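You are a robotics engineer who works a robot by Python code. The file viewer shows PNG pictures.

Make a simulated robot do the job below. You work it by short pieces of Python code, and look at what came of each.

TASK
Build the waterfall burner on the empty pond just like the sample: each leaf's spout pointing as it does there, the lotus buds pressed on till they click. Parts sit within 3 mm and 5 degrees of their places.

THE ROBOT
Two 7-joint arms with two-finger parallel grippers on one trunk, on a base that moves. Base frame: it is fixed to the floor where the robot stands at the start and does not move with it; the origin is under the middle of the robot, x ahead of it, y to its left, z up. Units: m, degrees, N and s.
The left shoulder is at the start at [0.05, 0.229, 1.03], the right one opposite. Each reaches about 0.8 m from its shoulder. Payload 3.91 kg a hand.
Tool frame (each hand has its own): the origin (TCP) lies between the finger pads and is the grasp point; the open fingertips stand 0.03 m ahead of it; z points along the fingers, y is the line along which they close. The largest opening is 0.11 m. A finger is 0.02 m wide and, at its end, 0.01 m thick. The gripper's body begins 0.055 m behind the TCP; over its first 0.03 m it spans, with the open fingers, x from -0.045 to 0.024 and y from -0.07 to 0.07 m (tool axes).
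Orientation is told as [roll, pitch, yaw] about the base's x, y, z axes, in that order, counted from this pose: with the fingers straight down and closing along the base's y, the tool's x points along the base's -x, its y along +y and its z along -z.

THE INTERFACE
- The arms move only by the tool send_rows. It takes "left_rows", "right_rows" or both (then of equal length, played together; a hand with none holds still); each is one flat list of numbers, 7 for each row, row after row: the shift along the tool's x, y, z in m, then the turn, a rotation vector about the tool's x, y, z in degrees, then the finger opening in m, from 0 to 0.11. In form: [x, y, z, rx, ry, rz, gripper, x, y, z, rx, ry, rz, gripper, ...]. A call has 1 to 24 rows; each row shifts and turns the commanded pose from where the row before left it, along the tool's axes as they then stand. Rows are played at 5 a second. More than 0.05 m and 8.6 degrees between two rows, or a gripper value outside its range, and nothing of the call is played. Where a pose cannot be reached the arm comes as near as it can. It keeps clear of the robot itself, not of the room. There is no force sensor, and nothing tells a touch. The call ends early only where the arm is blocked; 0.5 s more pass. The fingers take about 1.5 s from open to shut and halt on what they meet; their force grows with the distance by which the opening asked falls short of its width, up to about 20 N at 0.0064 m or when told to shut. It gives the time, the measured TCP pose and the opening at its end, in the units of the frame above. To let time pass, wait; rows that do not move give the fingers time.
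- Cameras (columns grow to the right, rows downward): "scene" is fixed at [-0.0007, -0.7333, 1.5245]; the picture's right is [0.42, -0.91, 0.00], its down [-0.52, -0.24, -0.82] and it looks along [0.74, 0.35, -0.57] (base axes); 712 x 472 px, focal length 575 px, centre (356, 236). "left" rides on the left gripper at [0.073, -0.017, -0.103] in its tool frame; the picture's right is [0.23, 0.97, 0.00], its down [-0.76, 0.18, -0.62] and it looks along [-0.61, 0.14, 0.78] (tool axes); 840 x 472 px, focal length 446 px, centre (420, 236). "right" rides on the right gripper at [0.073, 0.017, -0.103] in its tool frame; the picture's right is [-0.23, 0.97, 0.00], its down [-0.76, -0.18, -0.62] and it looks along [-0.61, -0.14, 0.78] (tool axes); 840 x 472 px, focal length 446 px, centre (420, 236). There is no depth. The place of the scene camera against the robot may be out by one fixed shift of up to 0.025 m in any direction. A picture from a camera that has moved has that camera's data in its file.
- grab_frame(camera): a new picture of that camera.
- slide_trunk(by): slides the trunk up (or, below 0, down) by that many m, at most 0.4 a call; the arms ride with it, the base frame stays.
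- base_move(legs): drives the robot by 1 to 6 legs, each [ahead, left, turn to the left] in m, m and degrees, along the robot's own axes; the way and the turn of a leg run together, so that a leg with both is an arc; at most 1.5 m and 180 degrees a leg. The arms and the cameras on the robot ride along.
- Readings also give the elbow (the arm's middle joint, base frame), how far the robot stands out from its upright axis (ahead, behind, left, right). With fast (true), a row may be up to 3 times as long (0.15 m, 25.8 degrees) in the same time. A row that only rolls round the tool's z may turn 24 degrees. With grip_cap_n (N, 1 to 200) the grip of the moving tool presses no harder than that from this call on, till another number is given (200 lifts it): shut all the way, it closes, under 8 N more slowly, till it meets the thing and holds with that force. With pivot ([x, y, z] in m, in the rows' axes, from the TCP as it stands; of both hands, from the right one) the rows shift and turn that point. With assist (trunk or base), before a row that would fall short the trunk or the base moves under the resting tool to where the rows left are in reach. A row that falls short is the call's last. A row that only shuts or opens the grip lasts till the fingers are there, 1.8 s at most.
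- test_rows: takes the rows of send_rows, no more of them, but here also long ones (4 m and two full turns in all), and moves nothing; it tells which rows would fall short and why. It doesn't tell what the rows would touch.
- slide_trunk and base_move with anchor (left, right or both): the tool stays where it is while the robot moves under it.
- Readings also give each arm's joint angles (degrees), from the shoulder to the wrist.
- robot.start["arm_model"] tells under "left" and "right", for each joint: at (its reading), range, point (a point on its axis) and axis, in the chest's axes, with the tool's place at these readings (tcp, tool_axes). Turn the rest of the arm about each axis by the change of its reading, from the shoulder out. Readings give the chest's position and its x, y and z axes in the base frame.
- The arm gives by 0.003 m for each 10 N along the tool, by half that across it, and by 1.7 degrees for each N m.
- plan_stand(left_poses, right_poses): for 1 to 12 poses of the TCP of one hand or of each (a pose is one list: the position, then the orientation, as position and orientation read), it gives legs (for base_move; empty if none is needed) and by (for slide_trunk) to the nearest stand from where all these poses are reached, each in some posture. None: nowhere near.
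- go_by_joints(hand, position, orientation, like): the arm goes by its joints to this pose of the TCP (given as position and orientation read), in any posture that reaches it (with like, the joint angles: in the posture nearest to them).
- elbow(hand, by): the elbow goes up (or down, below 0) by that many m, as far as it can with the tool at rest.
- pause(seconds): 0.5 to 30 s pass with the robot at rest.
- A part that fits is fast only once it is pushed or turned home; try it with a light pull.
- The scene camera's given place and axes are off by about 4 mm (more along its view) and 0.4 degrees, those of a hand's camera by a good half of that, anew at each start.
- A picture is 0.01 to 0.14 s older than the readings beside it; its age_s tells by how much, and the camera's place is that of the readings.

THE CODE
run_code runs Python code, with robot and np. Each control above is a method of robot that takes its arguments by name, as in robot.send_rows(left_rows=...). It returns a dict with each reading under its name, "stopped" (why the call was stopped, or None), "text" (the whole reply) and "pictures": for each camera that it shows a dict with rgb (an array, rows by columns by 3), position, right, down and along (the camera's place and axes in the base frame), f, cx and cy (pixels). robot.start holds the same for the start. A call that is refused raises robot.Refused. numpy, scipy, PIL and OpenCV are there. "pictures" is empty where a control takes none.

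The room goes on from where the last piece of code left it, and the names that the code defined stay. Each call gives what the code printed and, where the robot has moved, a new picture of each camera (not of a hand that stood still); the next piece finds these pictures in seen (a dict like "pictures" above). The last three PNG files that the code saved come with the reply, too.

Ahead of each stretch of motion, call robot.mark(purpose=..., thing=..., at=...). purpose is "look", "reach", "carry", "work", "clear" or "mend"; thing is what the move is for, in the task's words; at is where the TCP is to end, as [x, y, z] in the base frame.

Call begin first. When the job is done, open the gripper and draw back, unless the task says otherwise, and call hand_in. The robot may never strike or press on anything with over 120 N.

Request:
begin()

```text
The code runs in /workdir/runs/start0.
time: 0.0
left_position: [0.4106, -0.0769, 0.9967]
left_orientation: [-0.1, 0.0, 0.1]
left_gripper_width: 0.1102
left_joint angles: [93.8, -3.6, -64.9, 78.9, 89.0, -115.2, 83.2]
left_elbow: [0.3595, 0.1889, 1.0577]
right_position: [0.3056, -0.3713, 0.9926]
right_orientation: [0.1, 0.0, 0.1]
right_gripper_width: 0.11
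right_joint angles: [12.8, 112.6, 6.4, 122.2, -60.8, 94.1, -148.1]
right_elbow: [0.0428, -0.5152, 1.1494]
trunk travel left (down, up): [-0.25, 0.253]
robot x, y, heading: [-0.0026, 0.001, -0.1]
stands out: [0.455, 0.295, 0.295, 0.587]
chest position: [-0.0007, 0.0, 1.0289]
chest axes: [[1.0, 0.0, 0.0], [0.0, 1.0, 0.0], [0.0, 0.0, 1.0]]
at 0 s; pictures: scene, right, left
```

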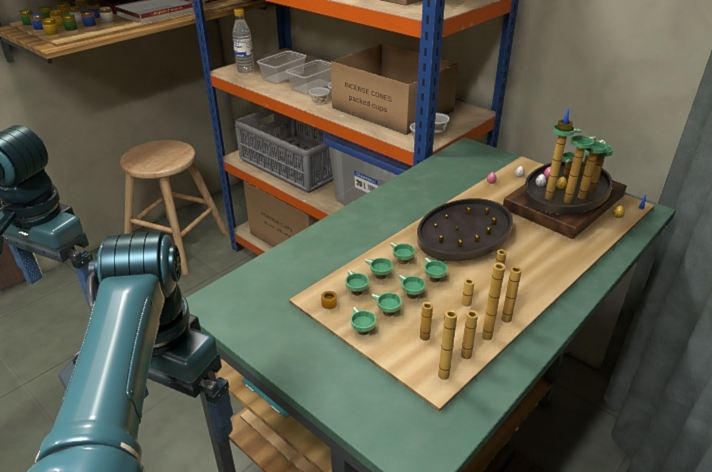

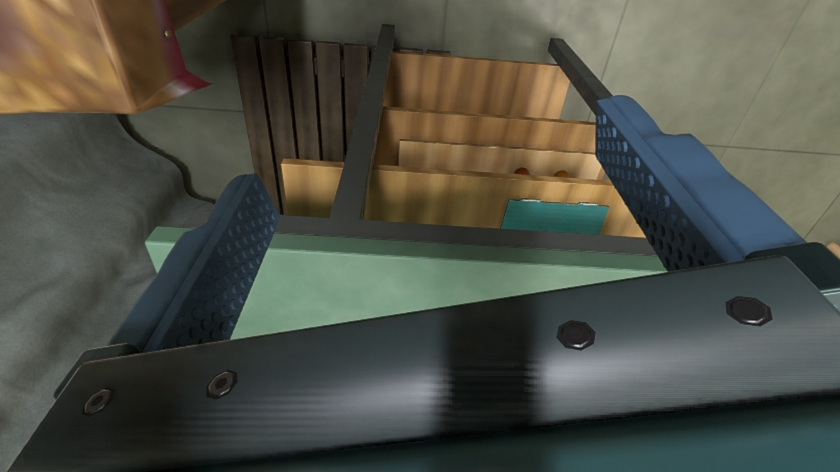

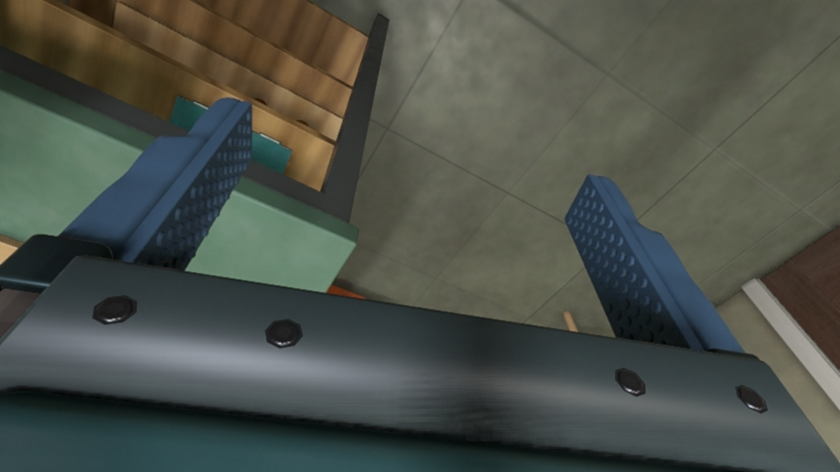

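```python
import numpy as np, cv2
from PIL import Image
st=robot.start
print(st.keys())
for k,v in st['pictures'].items():
    print(k,{a:(b if a!='rgb' else b.shape) for a,b in v.items()})
print(st['arm_model'])
print(st['text'])
im=st['pictures']['scene']['rgb']
def crop(im,x0,y0,x1,y1,s,name):
    c=cv2.resize(np.ascontiguousarray(im[y0:y1,x0:x1]),None,fx=s,fy=s,interpolation=cv2.INTER_CUBIC)
    Image.fromarray(c).save(name)
crop(im,470,90,680,250,6,'a.png')
crop(im,300,180,560,400,5,'b.png')
```

```text
dict_keys(['stopped', 'text', 'time', 'left_position', 'left_orientation', 'left_gripper_width', 'left_joint angles', 'left_elbow', 'right_position', 'right_orientation', 'right_gripper_width', 'right_joint angles', 'right_elbow', 'trunk travel left (down, up)', 'robot x, y, heading', 'stands out', 'chest position', 'chest axes', 'pictures', 'arm_model'])
scene {'position': array([-7.0000e-04, -7.3330e-01,  1.5245e+00]), 'right': array([ 0.4227, -0.9062,  0.    ]), 'down': array([-0.521 , -0.2431, -0.8182]), 'along': array([ 0.7415,  0.3459, -0.5749]), 'f': 574.8, 'cx': 356.0, 'cy': 236.0, 'age_s': 0.1, 'rgb': (472, 712, 3)}
right {'position': array([ 0.2325, -0.3543,  1.0963]), 'right': array([ 2.268e-01,  9.739e-01, -4.000e-04]), 'down': array([ 0.7621, -0.1773,  0.6227]), 'along': array([ 0.6065, -0.1415, -0.7824]), 'f': 445.9, 'cx': 420.0, 'cy': 236.0, 'age_s': 0.028, 'rgb': (472, 840, 3)}
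left {'position': array([ 0.3371, -0.092 ,  1.0999]), 'right': array([-2.285e-01,  9.735e-01,  7.000e-04]), 'down': array([0.7618, 0.1784, 0.6227]), 'along': array([ 0.6061,  0.1428, -0.7825]), 'f': 445.9, 'cx': 420.0, 'cy': 236.0, 'age_s': 0.02, 'rgb': (472, 840, 3)}
{'left': {'at': [93.83, -3.6, -64.88, 78.86, 89.04, -115.17, 83.15], 'range': [[-66.0, 170.0], [-23.0, 147.0], [-147.0, 147.0], [2.0, 144.0], [-164.0, 164.0], [-115.0, 115.0], [-172.0, 172.0]], 'point': [[0.05, 0.1646, 0.0], [0.05, 0.229, 0.0], [0.1426, 0.2232, 0.0062], [0.357, 0.1915, 0.0291], [0.3873, 0.1075, 0.0695], [0.4096, -0.0759, 0.1562], [0.4095, -0.0758, 0.1012]], 'axis': [[0.0, -1.0, 0.0], [-0.0669, 0.0, 0.9978], [-0.9958, 0.0627, -0.0667], [0.034, -0.4237, -0.9051], [-0.109, 0.8987, -0.4248], [-0.9928, -0.1202, 0.0006], [0.0006, -0.0004, 1.0]], 'slides': [False, False, False, False, False, False, False], 'tcp': [0.4095, -0.0758, -0.0338], 'tool_axes': [[-1.0, -0.0009, 0.0006], [-0.0009, 1.0, 0.0004], [-0.0006, 0.0004, -1.0]]}, 'right': {'at': [12.75, 112.56, 6.38, 122.21, -60.76, 94.05, -148.05], 'range': [[-66.0, 170.0], [-23.0, 147.0], [-147.0, 147.0], [2.0, 144.0], [-164.0, 164.0], [-115.0, 115.0], [-172.0, 172.0]], 'point': [[0.05, -0.1646, 0.0], [0.05, -0.229, 0.0], [0.0421, -0.3149, 0.0348], [0.0427, -0.5144, 0.1224], [0.1326, -0.4789, 0.1389], [0.3052, -0.3711, 0.1534], [0.3052, -0.3711, 0.0984]], 'axis': [[0.0, -1.0, 0.0], [-0.9753, 0.0, -0.2207], [-0.0847, -0.9235, 0.3742], [-0.3109, 0.3813, 0.8706], [0.8461, 0.5283, 0.0708], [-0.5297, 0.8482, 0.0005], [-0.0002, 0.0005, -1.0]], 'slides': [False, False, False, False, False, False, False], 'tcp': [0.3051, -0.371, -0.0366], 'tool_axes': [[-1.0, -0.0006, 0.0002], [-0.0006, 1.0, 0.0005], [-0.0002, 0.0005, -1.0]]}}
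time: 0.0
left_position: [0.4106, -0.0769, 0.9967]
left_orientation: [-0.1, 0.0, 0.1]
left_gripper_width: 0.1102
left_joint angles: [93.8, -3.6, -64.9, 78.9, 89.0, -115.2, 83.2]
left_elbow: [0.3595, 0.1889, 1.0577]
right_position: [0.3056, -0.3713, 0.9926]
right_orientation: [0.1, 0.0, 0.1]
right_gripper_width: 0.11
right_joint angles: [12.8, 112.6, 6.4, 122.2, -60.8, 94.1, -148.1]
right_elbow: [0.0428, -0.5152, 1.1494]
trunk travel left (down, up): [-0.25, 0.253]
robot x, y, heading: [-0.0026, 0.001, -0.1]
stands out: [0.455, 0.295, 0.295, 0.587]
chest position: [-0.0007, 0.0, 1.0289]
chest axes: [[1.0, 0.0, 0.0], [0.0, 1.0, 0.0], [0.0, 0.0, 1.0]]
at 0 s; pictures: a.png, b.png
```

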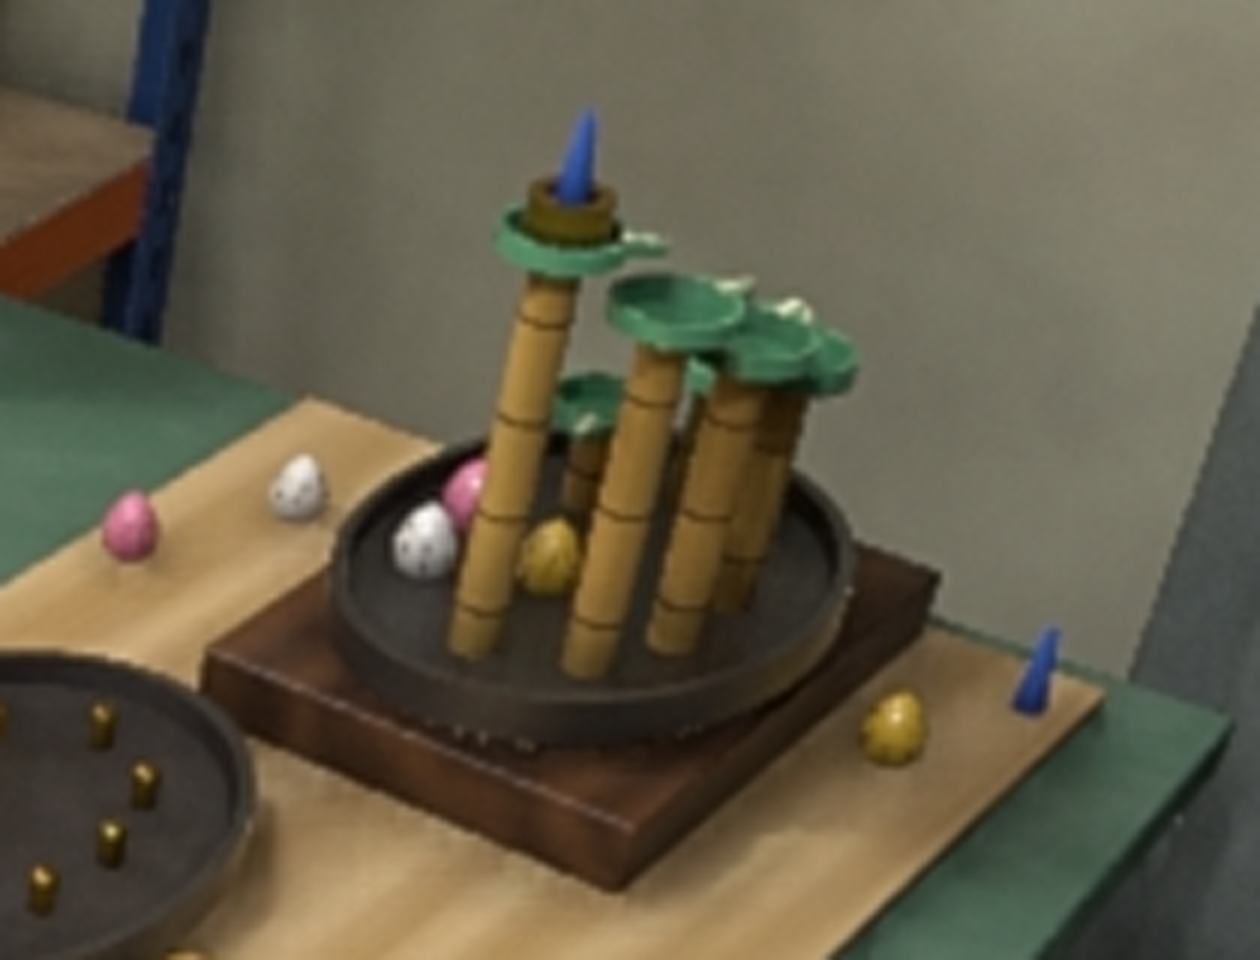

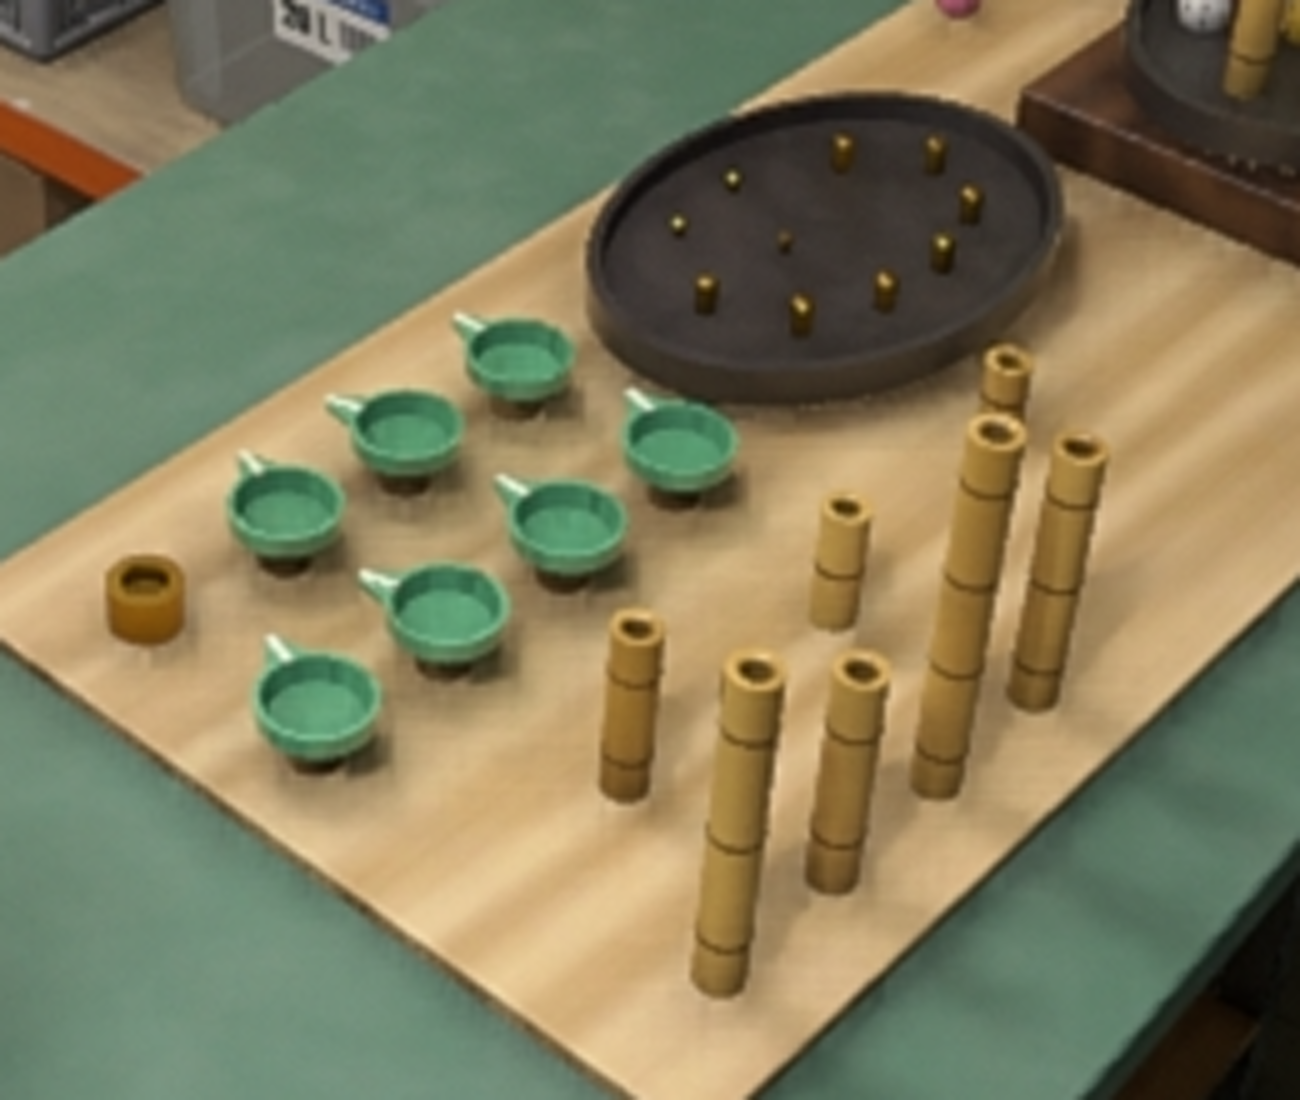

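```python
def ray(c,u,v):
    d=np.array(c['along'])+np.array(c['right'])*(u-c['cx'])/c['f']+np.array(c['down'])*(v-c['cy'])/c['f']
    return np.array(c['position']),d/np.linalg.norm(d)
def tri(obs):
    A=np.zeros((3,3));b=np.zeros(3)
    for c,u,v in obs:
        p,d=ray(c,u,v);M=np.eye(3)-np.outer(d,d);A+=M;b+=M@p
    X=np.linalg.solve(A,b)
    res=[np.linalg.norm(np.cross(X-ray(c,u,v)[0],ray(c,u,v)[1])) for c,u,v in obs]
    return X,np.round(res,4)
def onz(c,u,v,z):
    p,d=ray(c,u,v);return p+d*(z-p[2])/d[2]
def proj(c,X):
    X=np.asarray(X,float);d=X-np.array(c['position'])
    z=d@np.array(c['along'])
    return np.stack([c['cx']+c['f']*(d@np.array(c['right']))/z,c['cy']+c['f']*(d@np.array(c['down']))/z],-1)
P0=st['pictures']
S0=P0['scene']
print(tri([(S0,186,299),(P0['left'],358,232)]))
crop(S0['rgb'],150,260,330,472,5,'a.png')
crop(P0['left']['rgb'],150,100,450,320,4,'b.png')
crop(P0['right']['rgb'],100,150,400,350,4,'c.png')
```

```text
(array([ 0.601761  , -0.09009878,  0.78933367]), array([0.0125, 0.0125]))
at 0 s; pictures: a.png, b.png, c.png
```

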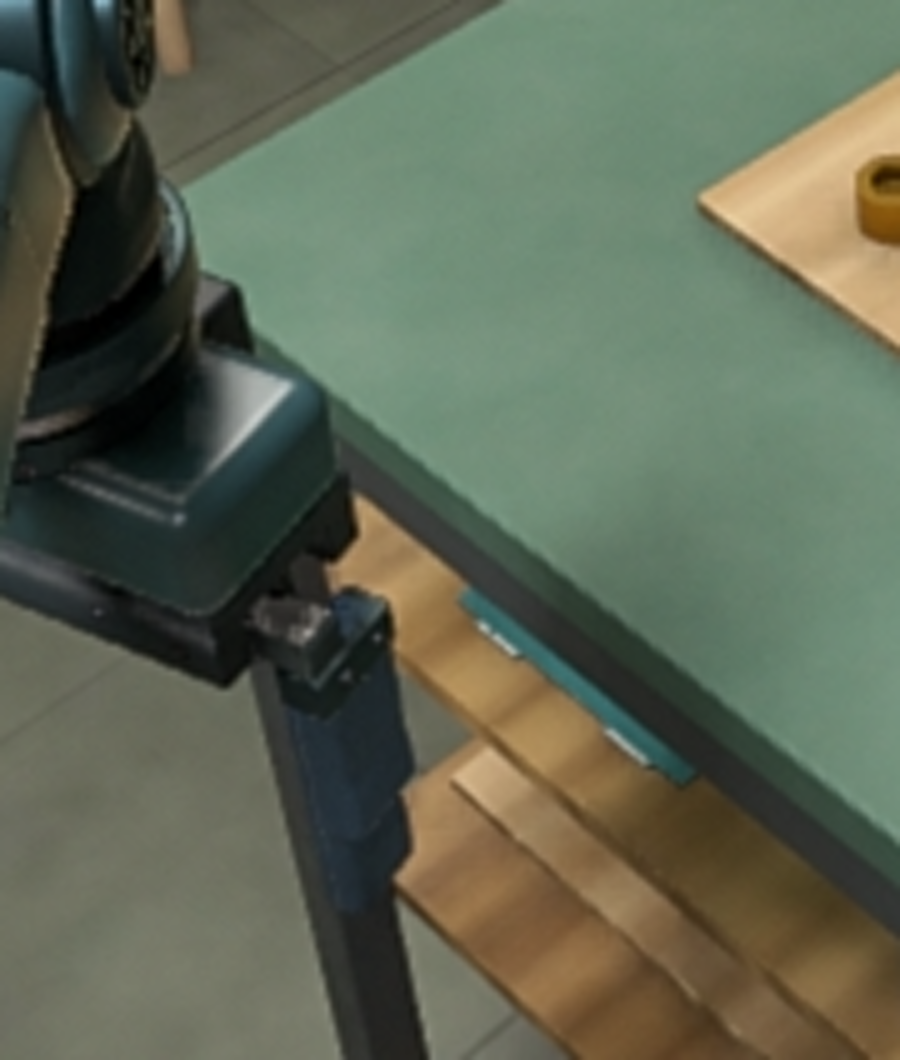

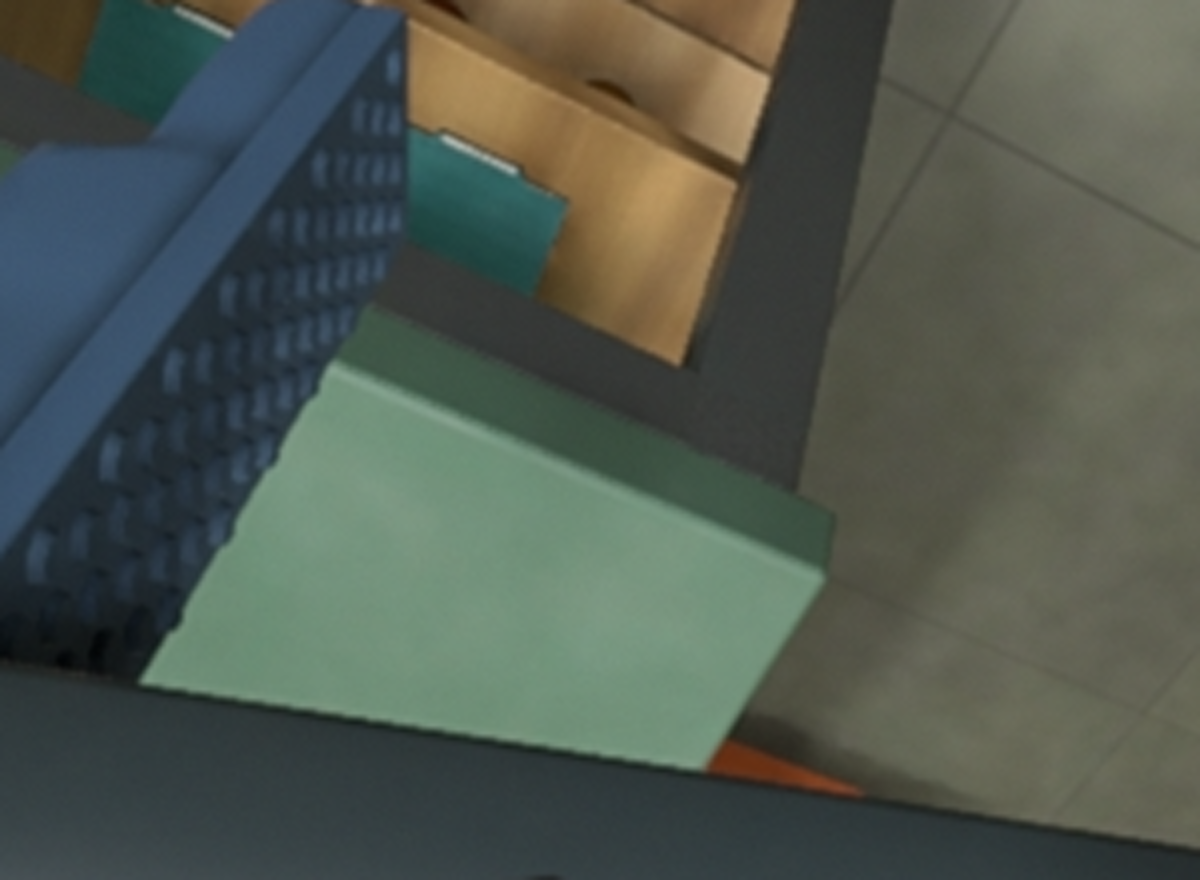

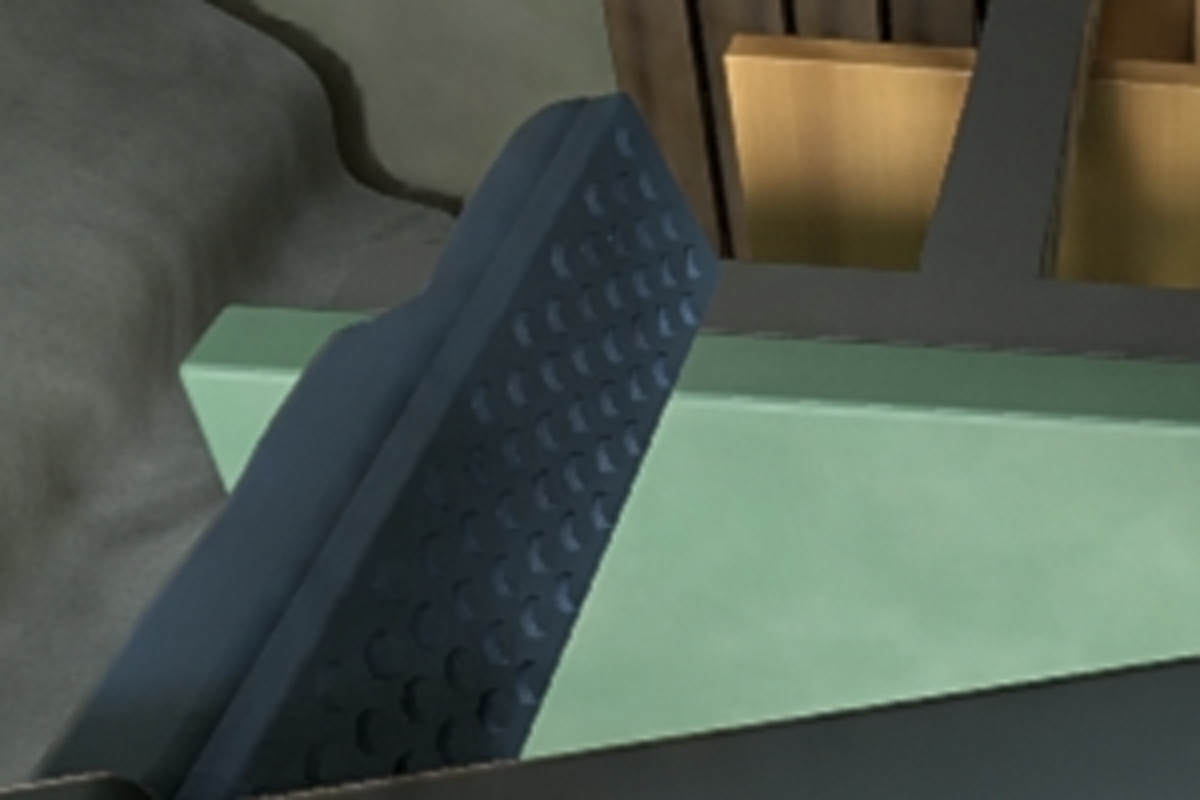

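```python
L0=P0['left'];R0=P0['right']
for z in [0.72,0.74,0.76,0.78,0.80,0.82,0.84]:
    print(z,'L',np.round(onz(L0,356,244,z)[:2],3),np.round(onz(L0,233,191,z)[:2],3),np.round(onz(L0,327,292,z)[:2],3),'R',np.round(onz(R0,145,243,z)[:2],3),np.round(onz(R0,400,256,z)[:2],3),
      'S',np.round(onz(S0,202,328,z)[:2],3),np.round(onz(S0,330,429,z)[:2],3),np.round(onz(S0,188,298,z)[:2],3),np.round(onz(S0,250,260,z)[:2],3))
```

```text
0.72 L [ 0.658 -0.089] [ 0.618 -0.219] [ 0.741 -0.112] R [ 0.466 -0.717] [ 0.547 -0.451] S [ 0.62  -0.107] [ 0.518 -0.444] [ 0.681 -0.024] [ 0.847 -0.069]
0.74 L [ 0.642 -0.089] [ 0.603 -0.213] [ 0.72  -0.111] R [ 0.453 -0.698] [ 0.53  -0.446] S [ 0.605 -0.122] [ 0.505 -0.451] [ 0.664 -0.042] [ 0.826 -0.086]
0.76 L [ 0.625 -0.089] [ 0.588 -0.206] [ 0.699 -0.11 ] R [ 0.441 -0.679] [ 0.514 -0.44 ] S [ 0.589 -0.138] [ 0.492 -0.459] [ 0.647 -0.059] [ 0.805 -0.102]
0.78 L [ 0.608 -0.089] [ 0.574 -0.199] [ 0.677 -0.109] R [ 0.428 -0.659] [ 0.497 -0.435] S [ 0.574 -0.153] [ 0.479 -0.466] [ 0.63  -0.077] [ 0.784 -0.119]
0.8 L [ 0.591 -0.09 ] [ 0.559 -0.193] [ 0.656 -0.108] R [ 0.416 -0.64 ] [ 0.48 -0.43] S [ 0.559 -0.169] [ 0.466 -0.473] [ 0.613 -0.095] [ 0.763 -0.135]
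0.82 L [ 0.574 -0.09 ] [ 0.544 -0.186] [ 0.635 -0.107] R [ 0.404 -0.621] [ 0.463 -0.425] S [ 0.543 -0.185] [ 0.453 -0.48 ] [ 0.596 -0.112] [ 0.742 -0.152]
0.84 L [ 0.557 -0.09 ] [ 0.529 -0.179] [ 0.614 -0.106] R [ 0.391 -0.601] [ 0.447 -0.42 ] S [ 0.528 -0.2  ] [ 0.44  -0.487] [ 0.579 -0.13 ] [ 0.721 -0.168]
at 0 s; pictures: none, as the robot has not moved
```

```python
zt=0.785
pts={'tabFL':(467,139),'tabFR':(674,210),'tabR1':(462,471),'matNL':(290,300),'matNR':(441,409),'matFL':(521,156),'matFR':(654,205),'pond':(466,233),'cup':(329,304),'cone':(642,208),'ybud':(619,215),'pbud':(492,181),'wbud':(519,175),
'plinthN':(573,238),'plinthL':(504,207),'plinthR':(626,192),'s1':(425,337),'s2':(444,376),'s3':(466,356),'s4':(487,337),'s5':(507,319),'s6':(467,303),'l1':(404,259),'l7':(363,330)}
for k,(u,v) in pts.items(): print(k,np.round(onz(S0,u,v,zt),3))
fl={'shelf leg NL':(236,250),'stool1':(185,272),'stool2':(222,238),'stool3':(130,240),'tarp1':(607,432),'tarp2':(660,470),'tarp3':(620,405),'wall':(610,365),'wall2':(590,360)}
for k,(u,v) in fl.items(): print(k,np.round(onz(S0,u,v,0),3))
for k,(u,v) in {'tarp':(128,115),'tarp2':(150,150),'tarp3':(190,190),'tarp0':(0,112),'leg1':(387,28),'leg2':(555,42),'pallet':(232,37),'box':(135,110)}.items(): print(k,np.round(onz(R0,u,v,0),3))
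for k,(u,v) in {'leg':(382,17),'stool':(567,313),'door':(745,285),'door2':(840,400)}.items(): print(k,np.round(onz(L0,u,v,0),3))
# top-down map
def topdown(c,z,x0,x1,y0,y1,res):
    xs=np.arange(x1,x0,-res);ys=np.arange(y1,y0,-res)
    X,Y=np.meshgrid(xs,ys,indexing='ij')
    uv=proj(c,np.stack([X,Y,np.full_like(X,z)],-1)).astype(np.float32)
    return cv2.remap(c['rgb'],uv[...,0],uv[...,1],cv2.INTER_CUBIC)
Image.fromarray(topdown(S0,zt,0.3,1.9,-1.3,0.2,0.0015)).save('a.png')
Image.fromarray(cv2.resize(S0['rgb'],None,fx=2,fy=2,interpolation=cv2.INTER_CUBIC)).save('b.png')
```

```text
tabFL [ 1.542 -0.375  0.785]
tabFR [ 1.373 -0.932  0.785]
tabR1 [ 0.492 -0.669  0.785]
matNL [ 0.704 -0.264  0.785]
matNR [ 0.582 -0.608  0.785]
matFL [ 1.5   -0.541  0.785]
matFR [ 1.377 -0.888  0.785]
pond [ 1.069 -0.508  0.785]
cup [ 0.726 -0.337  0.785]
cone [ 1.35  -0.862  0.785]
ybud [ 1.294 -0.815  0.785]
pbud [ 1.327 -0.503  0.785]
wbud [ 1.388 -0.559  0.785]
plinthN [ 1.15  -0.73   0.785]
plinthL [ 1.214 -0.56   0.785]
plinthR [ 1.414 -0.822  0.785]
s1 [ 0.72  -0.533  0.785]
s2 [ 0.648 -0.592  0.785]
s3 [ 0.707 -0.613  0.785]
s4 [ 0.767 -0.634  0.785]
s5 [ 0.829 -0.656  0.785]
s6 [ 0.84  -0.576  0.785]
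l1 [ 0.919 -0.416  0.785]
l7 [ 0.689 -0.425  0.785]
shelf leg NL [1.641 0.623 0.   ]
stool1 [1.419 0.728 0.   ]
stool2 [1.691 0.735 0.   ]
stool3 [1.5   1.106 0.   ]
tarp1 [ 1.336 -0.97   0.   ]
tarp2 [ 1.264 -1.123  0.   ]
tarp3 [ 1.462 -0.998 -0.   ]
wall [ 1.63  -0.953  0.   ]
wall2 [ 1.625 -0.886 -0.   ]
tarp [ 0.522 -1.197  0.   ]
tarp2 [ 0.624 -1.201  0.   ]
tarp3 [ 0.765 -1.165  0.   ]
tarp0 [ 0.44  -1.513  0.   ]
leg1 [ 0.472 -0.488  0.   ]
leg2 [ 0.59  -0.114  0.   ]
pallet [ 0.409 -0.843  0.   ]
box [ 0.514 -1.171  0.   ]
leg [ 0.591 -0.12   0.   ]
stool [1.417 0.714 0.   ]
door [1.144 1.252 0.   ]
door2 [1.672 2.147 0.   ]
at 0 s; pictures: a.png, b.png
```

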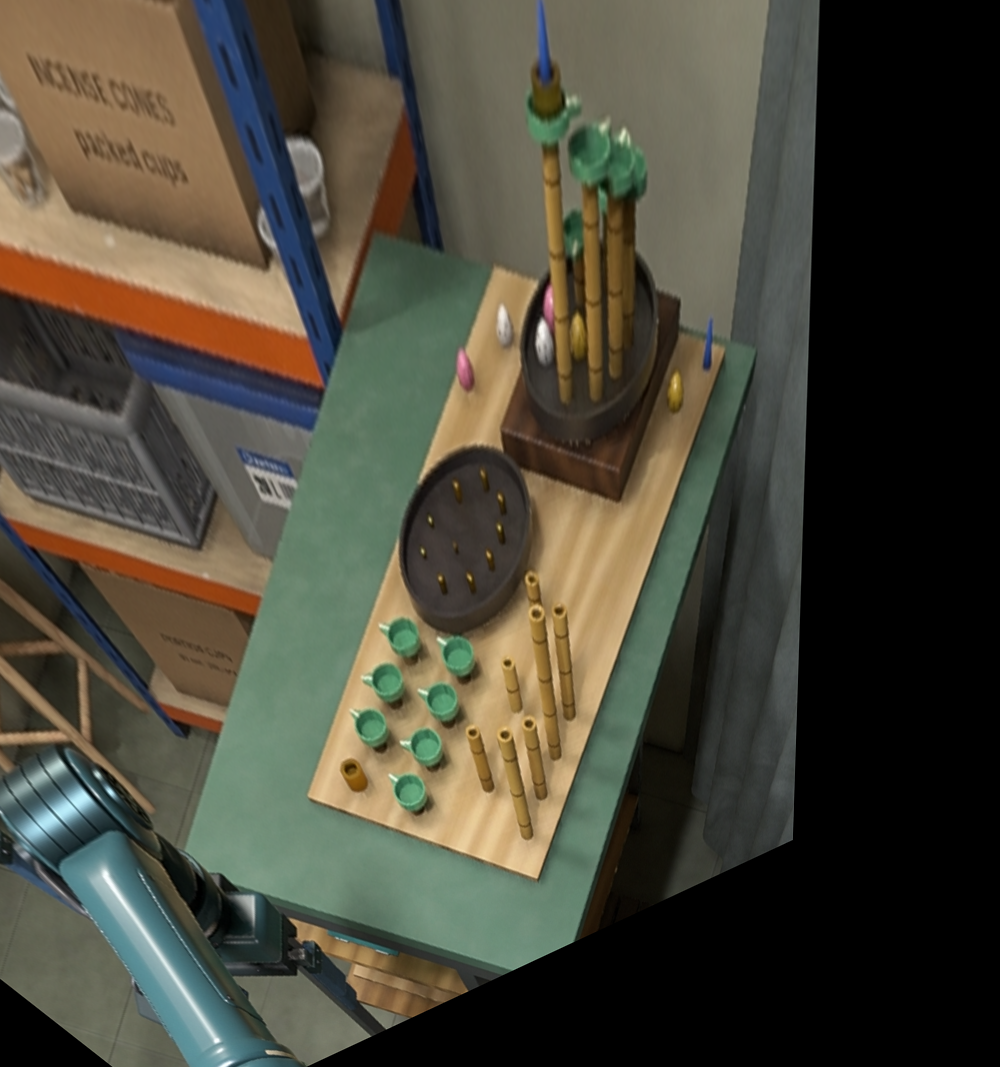

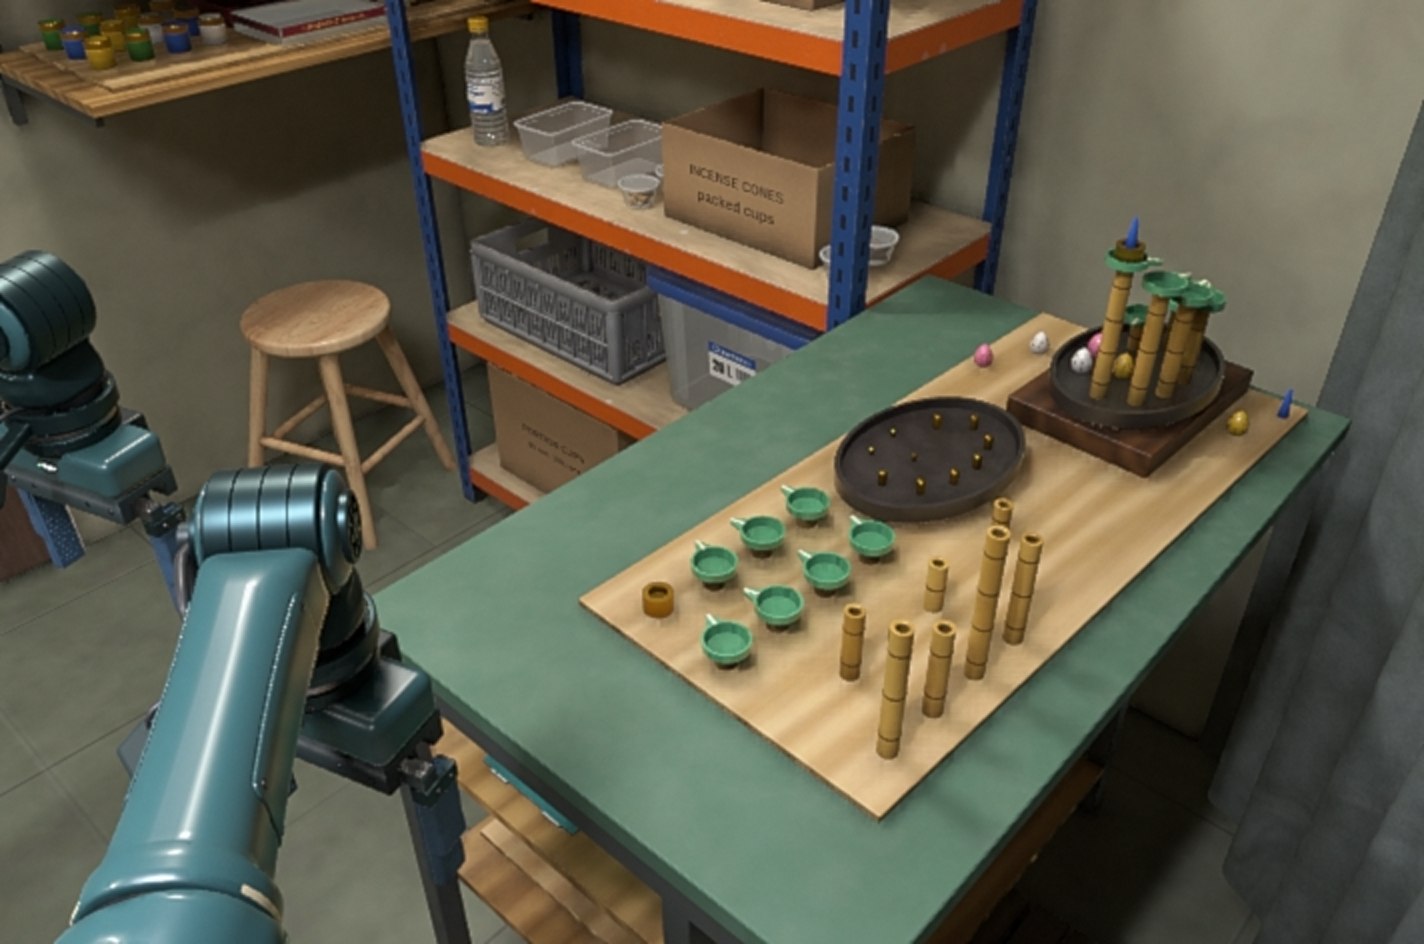

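```python
def onvert(c,u,v,xy):
    p,d=ray(c,u,v);t=(np.array(xy)-p[:2])@d[:2]/(d[:2]@d[:2]);return p+t*d
a=onvert(S0,211,77,(1.641,0.623));print(a)
print(onz(S0,413,157,a[2]),onz(S0,495,116,a[2]), onz(S0,436,152,a[2]))
b=onvert(S0,225,160,(1.641,0.623));print(b,onz(S0,325,213,b[2]))
c_=onz(S0,413,157,a[2])
print(onvert(S0,420,28,c_[:2]))
Image.fromarray(cv2.resize(np.ascontiguousarray(R0['rgb'][::-1,::-1]),None,fx=1.7,fy=1.7,interpolation=cv2.INTER_CUBIC)).save('a.png')
A=topdown(S0,0,-0.5,2.4,-2,1.5,0.003);B=topdown(R0,0,-0.5,2.4,-2,1.5,0.003);C=topdown(L0,0,-0.5,2.4,-2,1.5,0.003)
Image.fromarray(B).save('b.png');Image.fromarray(A).save('c.png')
```

```text
[1.64288158 0.62071603 0.78905098]
[ 1.35907795 -0.27297862  0.78905098] [ 1.73285655 -0.41022371  0.78905098] [ 1.41497203 -0.3209359   0.78905098]
[1.64702558 0.61563977 0.44751435] [1.46839425 0.07022777 0.44751435]
[ 1.35814449 -0.2702394   1.13674314]
at 0 s; pictures: a.png, b.png, c.png
```

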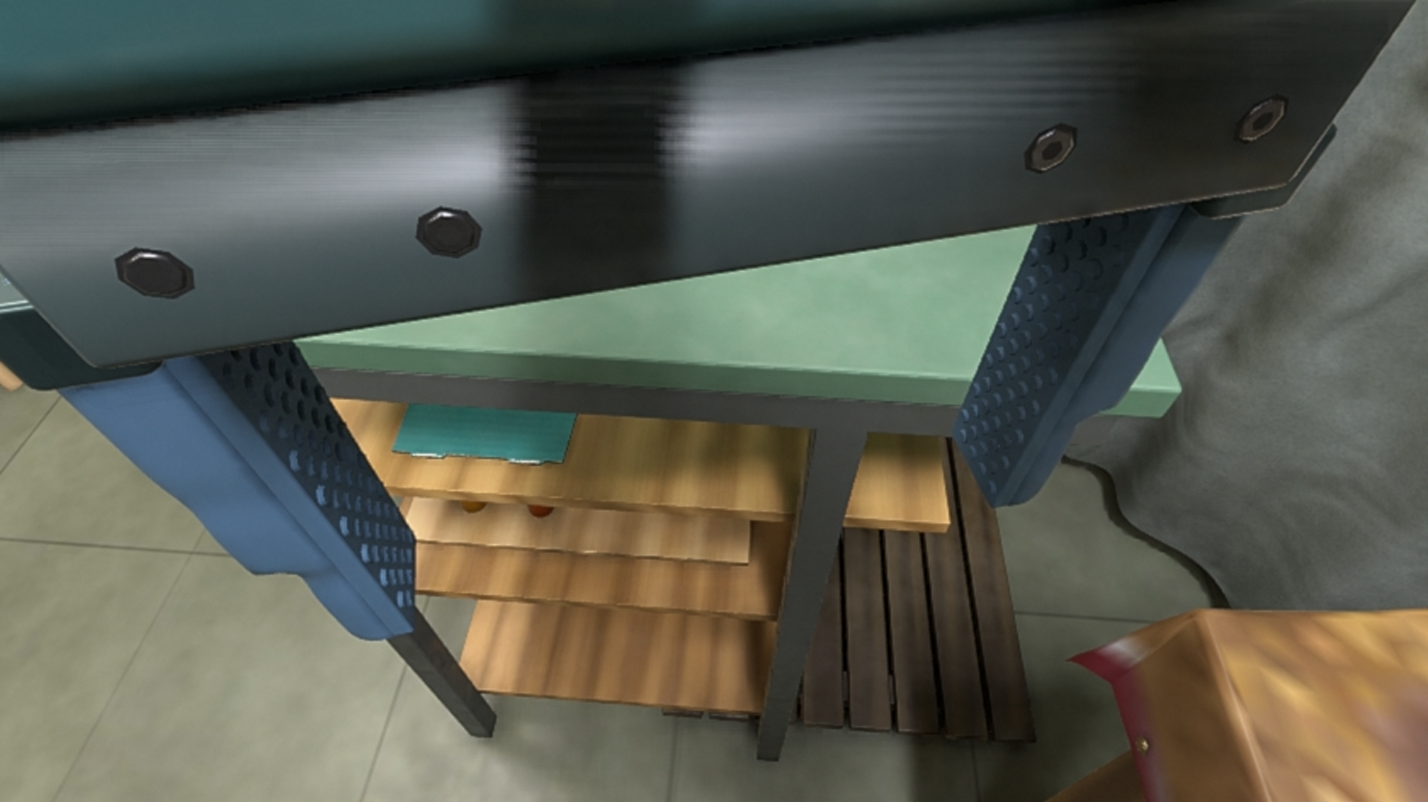

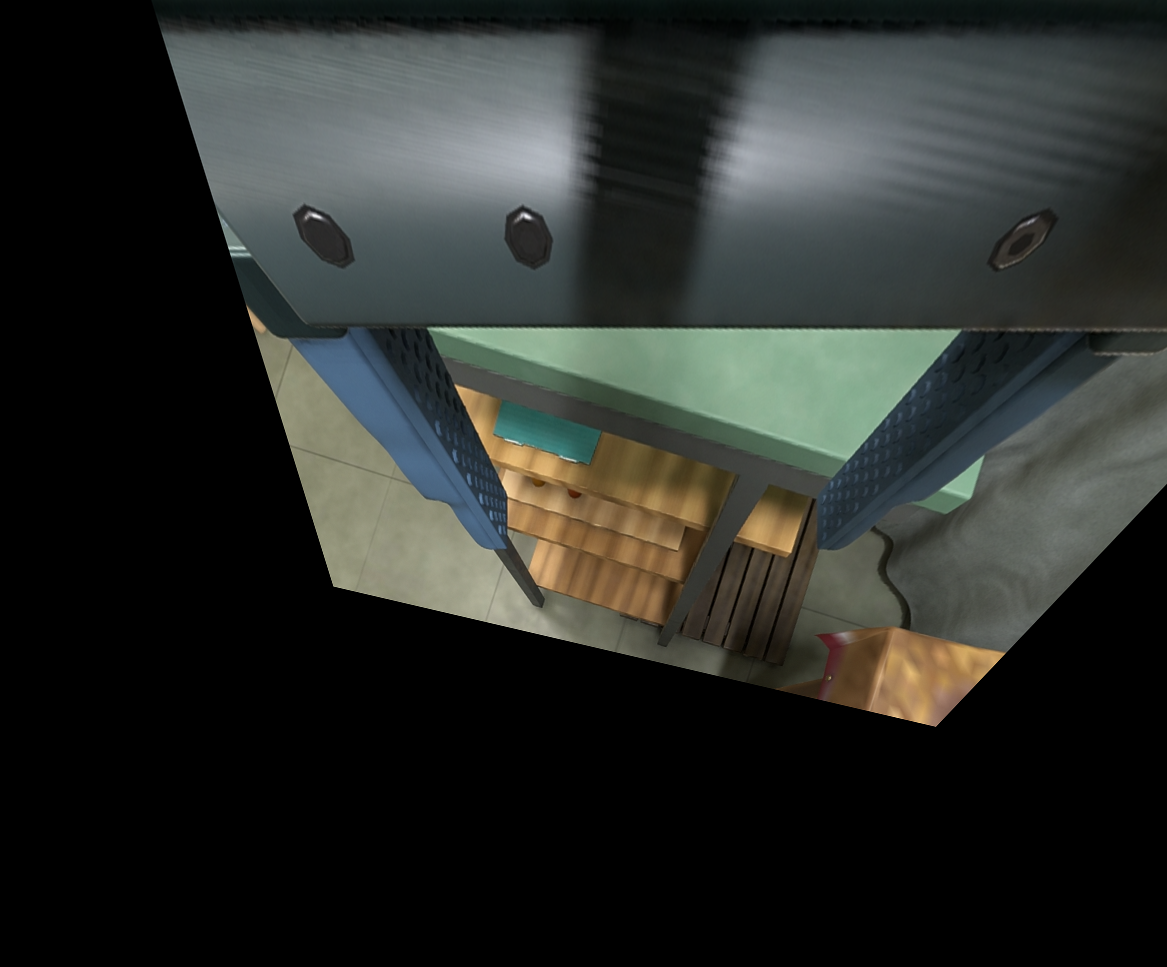

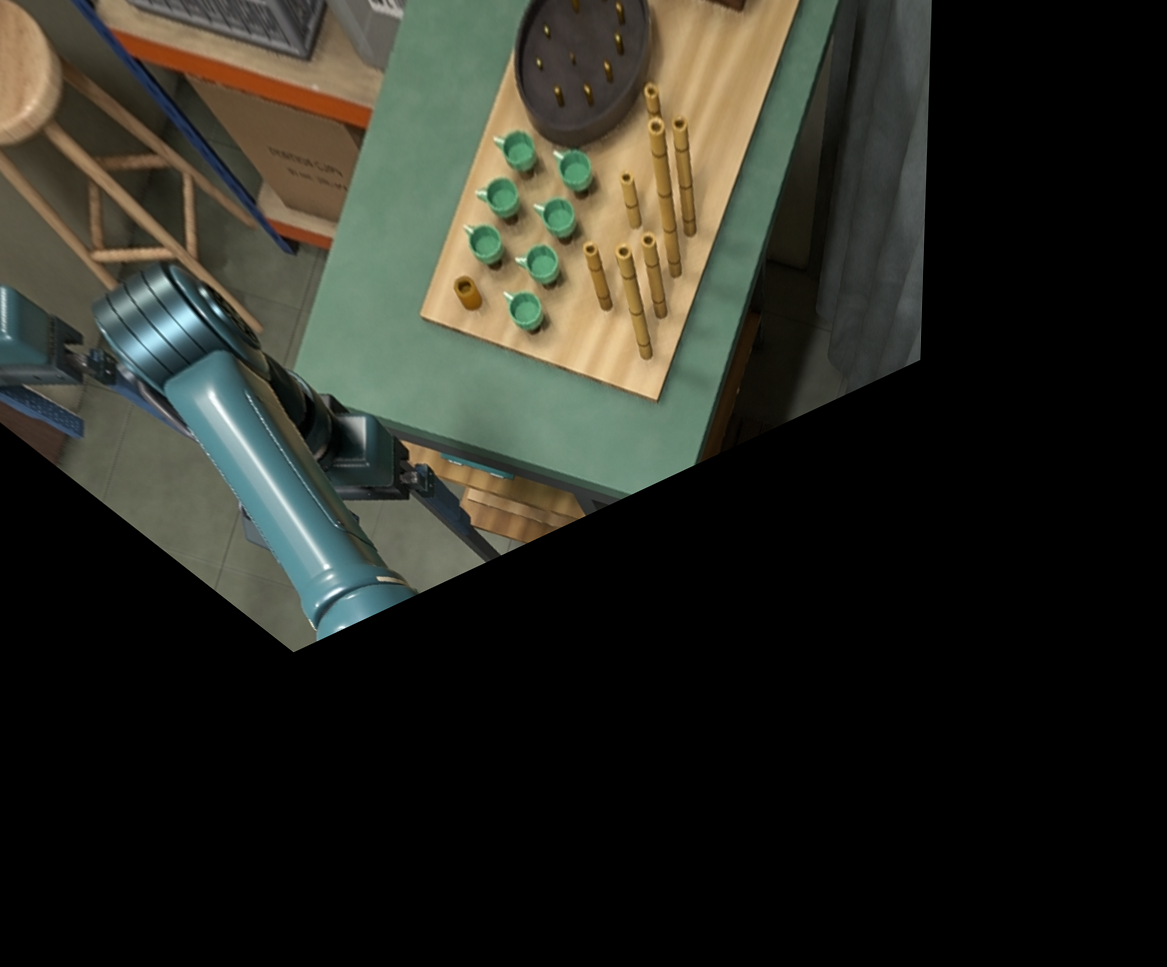

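```python
def cropg(im,x0,y0,x1,y1,s,name,step=20):
    c=cv2.resize(np.ascontiguousarray(im[y0:y1,x0:x1]),None,fx=s,fy=s,interpolation=cv2.INTER_CUBIC)
    for x in range((x0//step+1)*step,x1,step):
        X=int((x-x0+0.5)*s);cv2.line(c,(X,0),(X,8),(255,255,0),1);cv2.putText(c,str(x),(X-14,22),0,0.42,(255,255,0),1)
    for y in range((y0//step+1)*step,y1,step):
        Y=int((y-y0+0.5)*s);cv2.line(c,(0,Y),(8,Y),(255,255,0),1);cv2.putText(c,str(y),(10,Y+4),0,0.42,(255,255,0),1)
    Image.fromarray(c).save(name)
cropg(L0['rgb'],0,0,420,260,3,'a.png')
cropg(R0['rgb'],220,0,680,280,3,'b.png')
cropg(S0['rgb'],200,330,620,472,3,'c.png')
```

```text
at 0 s; pictures: a.png, b.png, c.png
```

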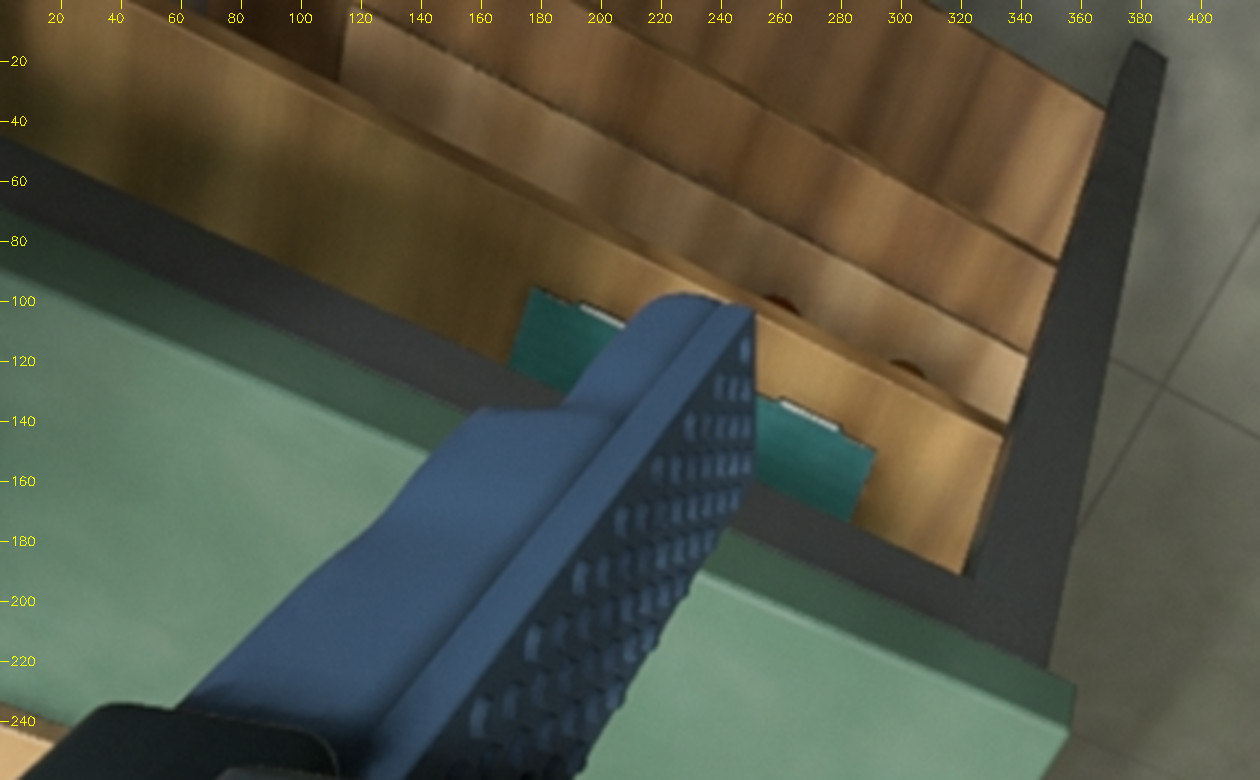

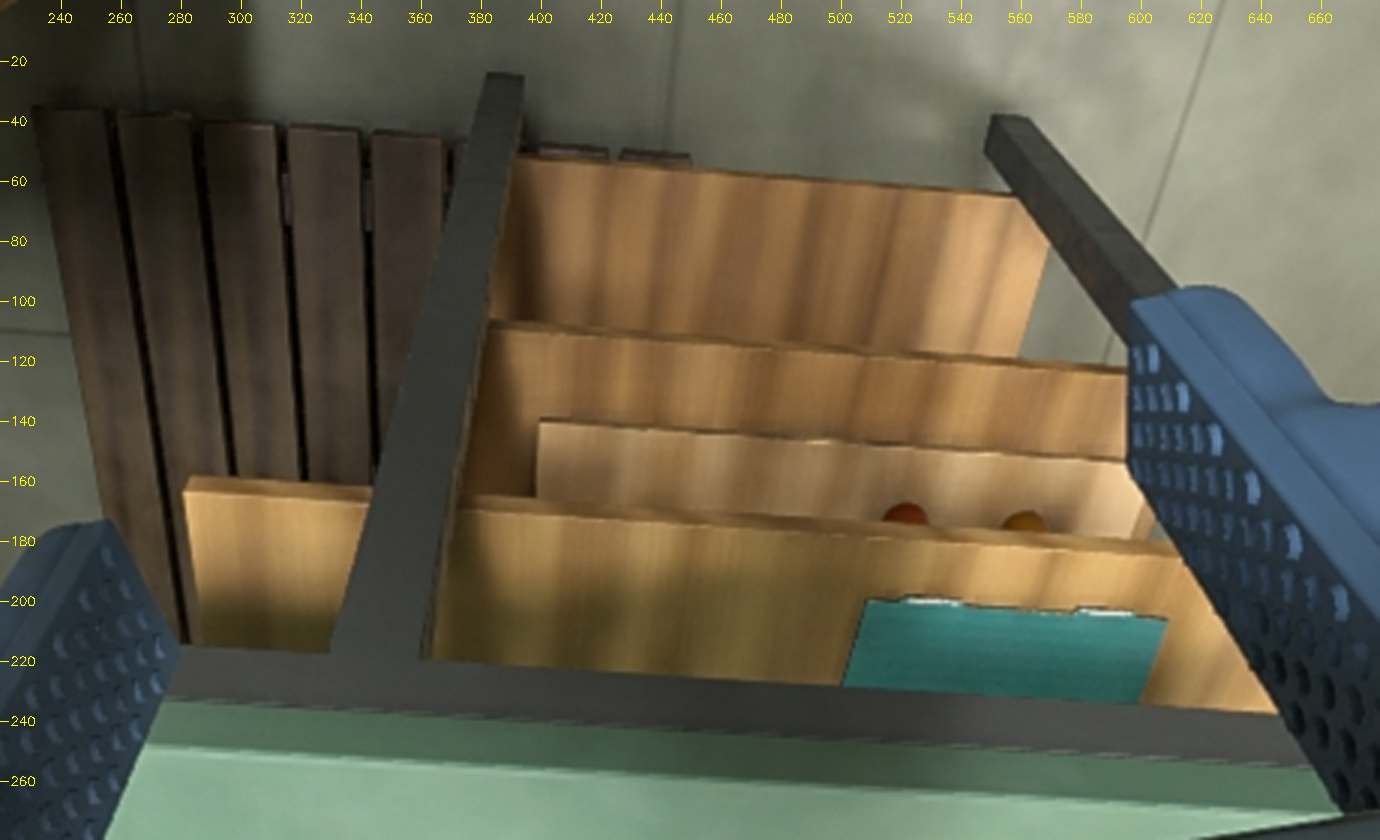

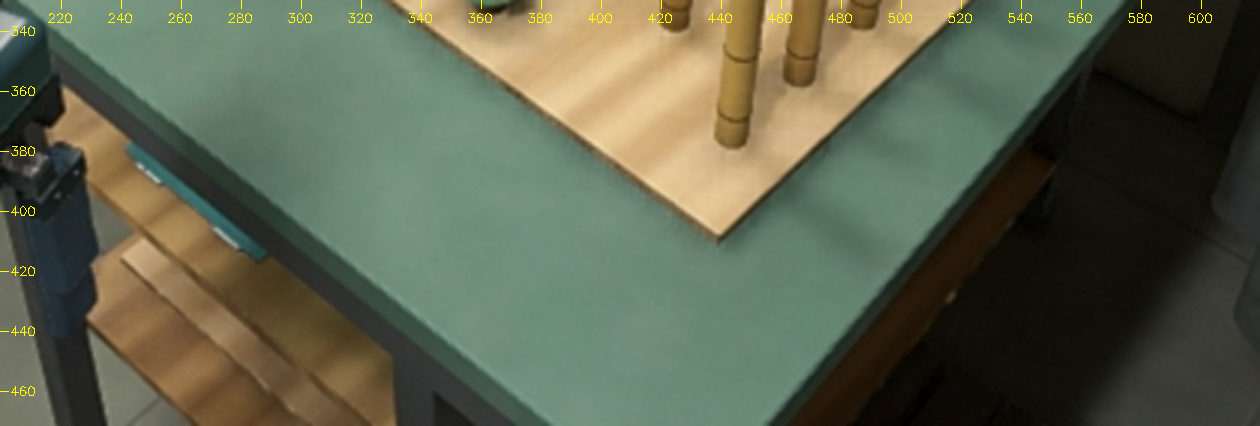

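```python
from scipy.spatial.transform import Rotation as Rot
from scipy.optimize import least_squares
print('teal',tri([(L0,291,149),(R0,608,205)]),tri([(L0,177,95),(R0,508,199)]))
print('teal S',tri([(L0,291,149),(R0,608,205),(S0,243,378)]),tri([(L0,177,95),(R0,508,199),(S0,288,414)]))
print('leg',tri([(L0,378,13),(R0,550,38)]),tri([(L0,388,19),(R0,562,38)]))
print('tray',tri([(L0,115,0),(R0,399,140)]))
th=np.radians(-18.0);eu=np.array([np.cos(th),np.sin(th)]);ev=np.array([np.sin(th),-np.cos(th)]);O=np.array([0.60,-0.09])
def uv(p):p=np.array(p[:2])-O;return np.round([p@eu,p@ev],3)
for z in [0.1,0.15,0.2]: print(z,uv(onz(R0,560,65,z)),uv(onz(R0,569,80,z)),uv(onz(R0,559,118,z)),uv(onz(L0,367,36,z)))
for z in [0.3,0.35,0.4,0.45]: print(z,uv(onz(R0,595,124,z)),uv(onz(L0,351,89,z)),uv(onz(S0,229,435,z)))
for z in [0.45,0.5,0.55]: print(z,uv(onz(R0,281,163,z)),uv(onz(R0,610,185,z)),uv(onz(L0,334,145,z)),uv(onz(L0,321,190,z)))
print(uv(onz(R0,550,38,0)),uv(onz(R0,382,24,0)))
for name,p,o in [('cone',[1.35,-0.862,0.80],[0,0,-108]),('stem',[0.829,-0.656,0.9],[0,0,-108]),('pond',[1.069,-0.508,0.82],[0,0,-108])]:
    for h in ['left','right']:
        r=robot.plan_stand(**{h+'_poses':[p+o]});print(name,h,r['text'])
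```

```text
teal (array([ 0.62245783, -0.18654879,  0.60327133]), array([0.002, 0.002])) (array([ 0.58325406, -0.3161867 ,  0.60254953]), array([0.0023, 0.0023]))
teal S (array([ 0.62221198, -0.18637002,  0.60601738]), array([0.0008, 0.0034, 0.0027])) (array([ 0.58330055, -0.31552029,  0.60579026]), array([0.0008, 0.0041, 0.0034]))
leg (array([ 0.57903173, -0.12862767,  0.01028059]), array([0.0039, 0.0039])) (array([ 0.58298506, -0.10423194,  0.02005744]), array([0.0047, 0.0047]))
tray (array([ 0.55191636, -0.46476268,  0.42515638]), array([0.0031, 0.0031]))
0.1 [0.02  0.033] [0.05  0.004] [0.14  0.001] [0.027 0.046]
0.15 [0.005 0.05 ] [0.034 0.022] [0.119 0.02 ] [0.013 0.048]
0.2 [-0.009  0.067] [0.018 0.04 ] [0.099 0.038] [-0.001  0.049]
0.3 [0.064 0.003] [0.068 0.037] [ 0.059 -0.036]
0.35 [0.043 0.025] [0.048 0.04 ] [ 0.041 -0.002]
0.4 [0.022 0.048] [0.028 0.043] [0.023 0.032]
0.45 [0.001 0.071] [0.008 0.045] [0.006 0.066]
0.45 [0.112 0.561] [0.107 0.009] [0.105 0.029] [0.194 0.013]
0.5 [0.082 0.546] [0.078 0.037] [0.077 0.033] [0.16  0.018]
0.55 [0.053 0.531] [0.049 0.064] [0.05  0.038] [0.126 0.024]
[-0.01  0.04] [-0.006  0.43 ]
cone left legs: None
by: None
cone right legs: None
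by: None
stem left legs: [[0.225, -0.225, 0.0], [0.0, 0.0, -90.0]]
by: 0.0
stem right legs: [[0.225, -0.225, 0.0], [0.0, 0.0, 30.0]]
by: 0.0
pond left legs: None
by: None
pond right legs: [[0.9, 0.15, 0.0]]
by: 0.0
at 0 s; pictures: scene
```

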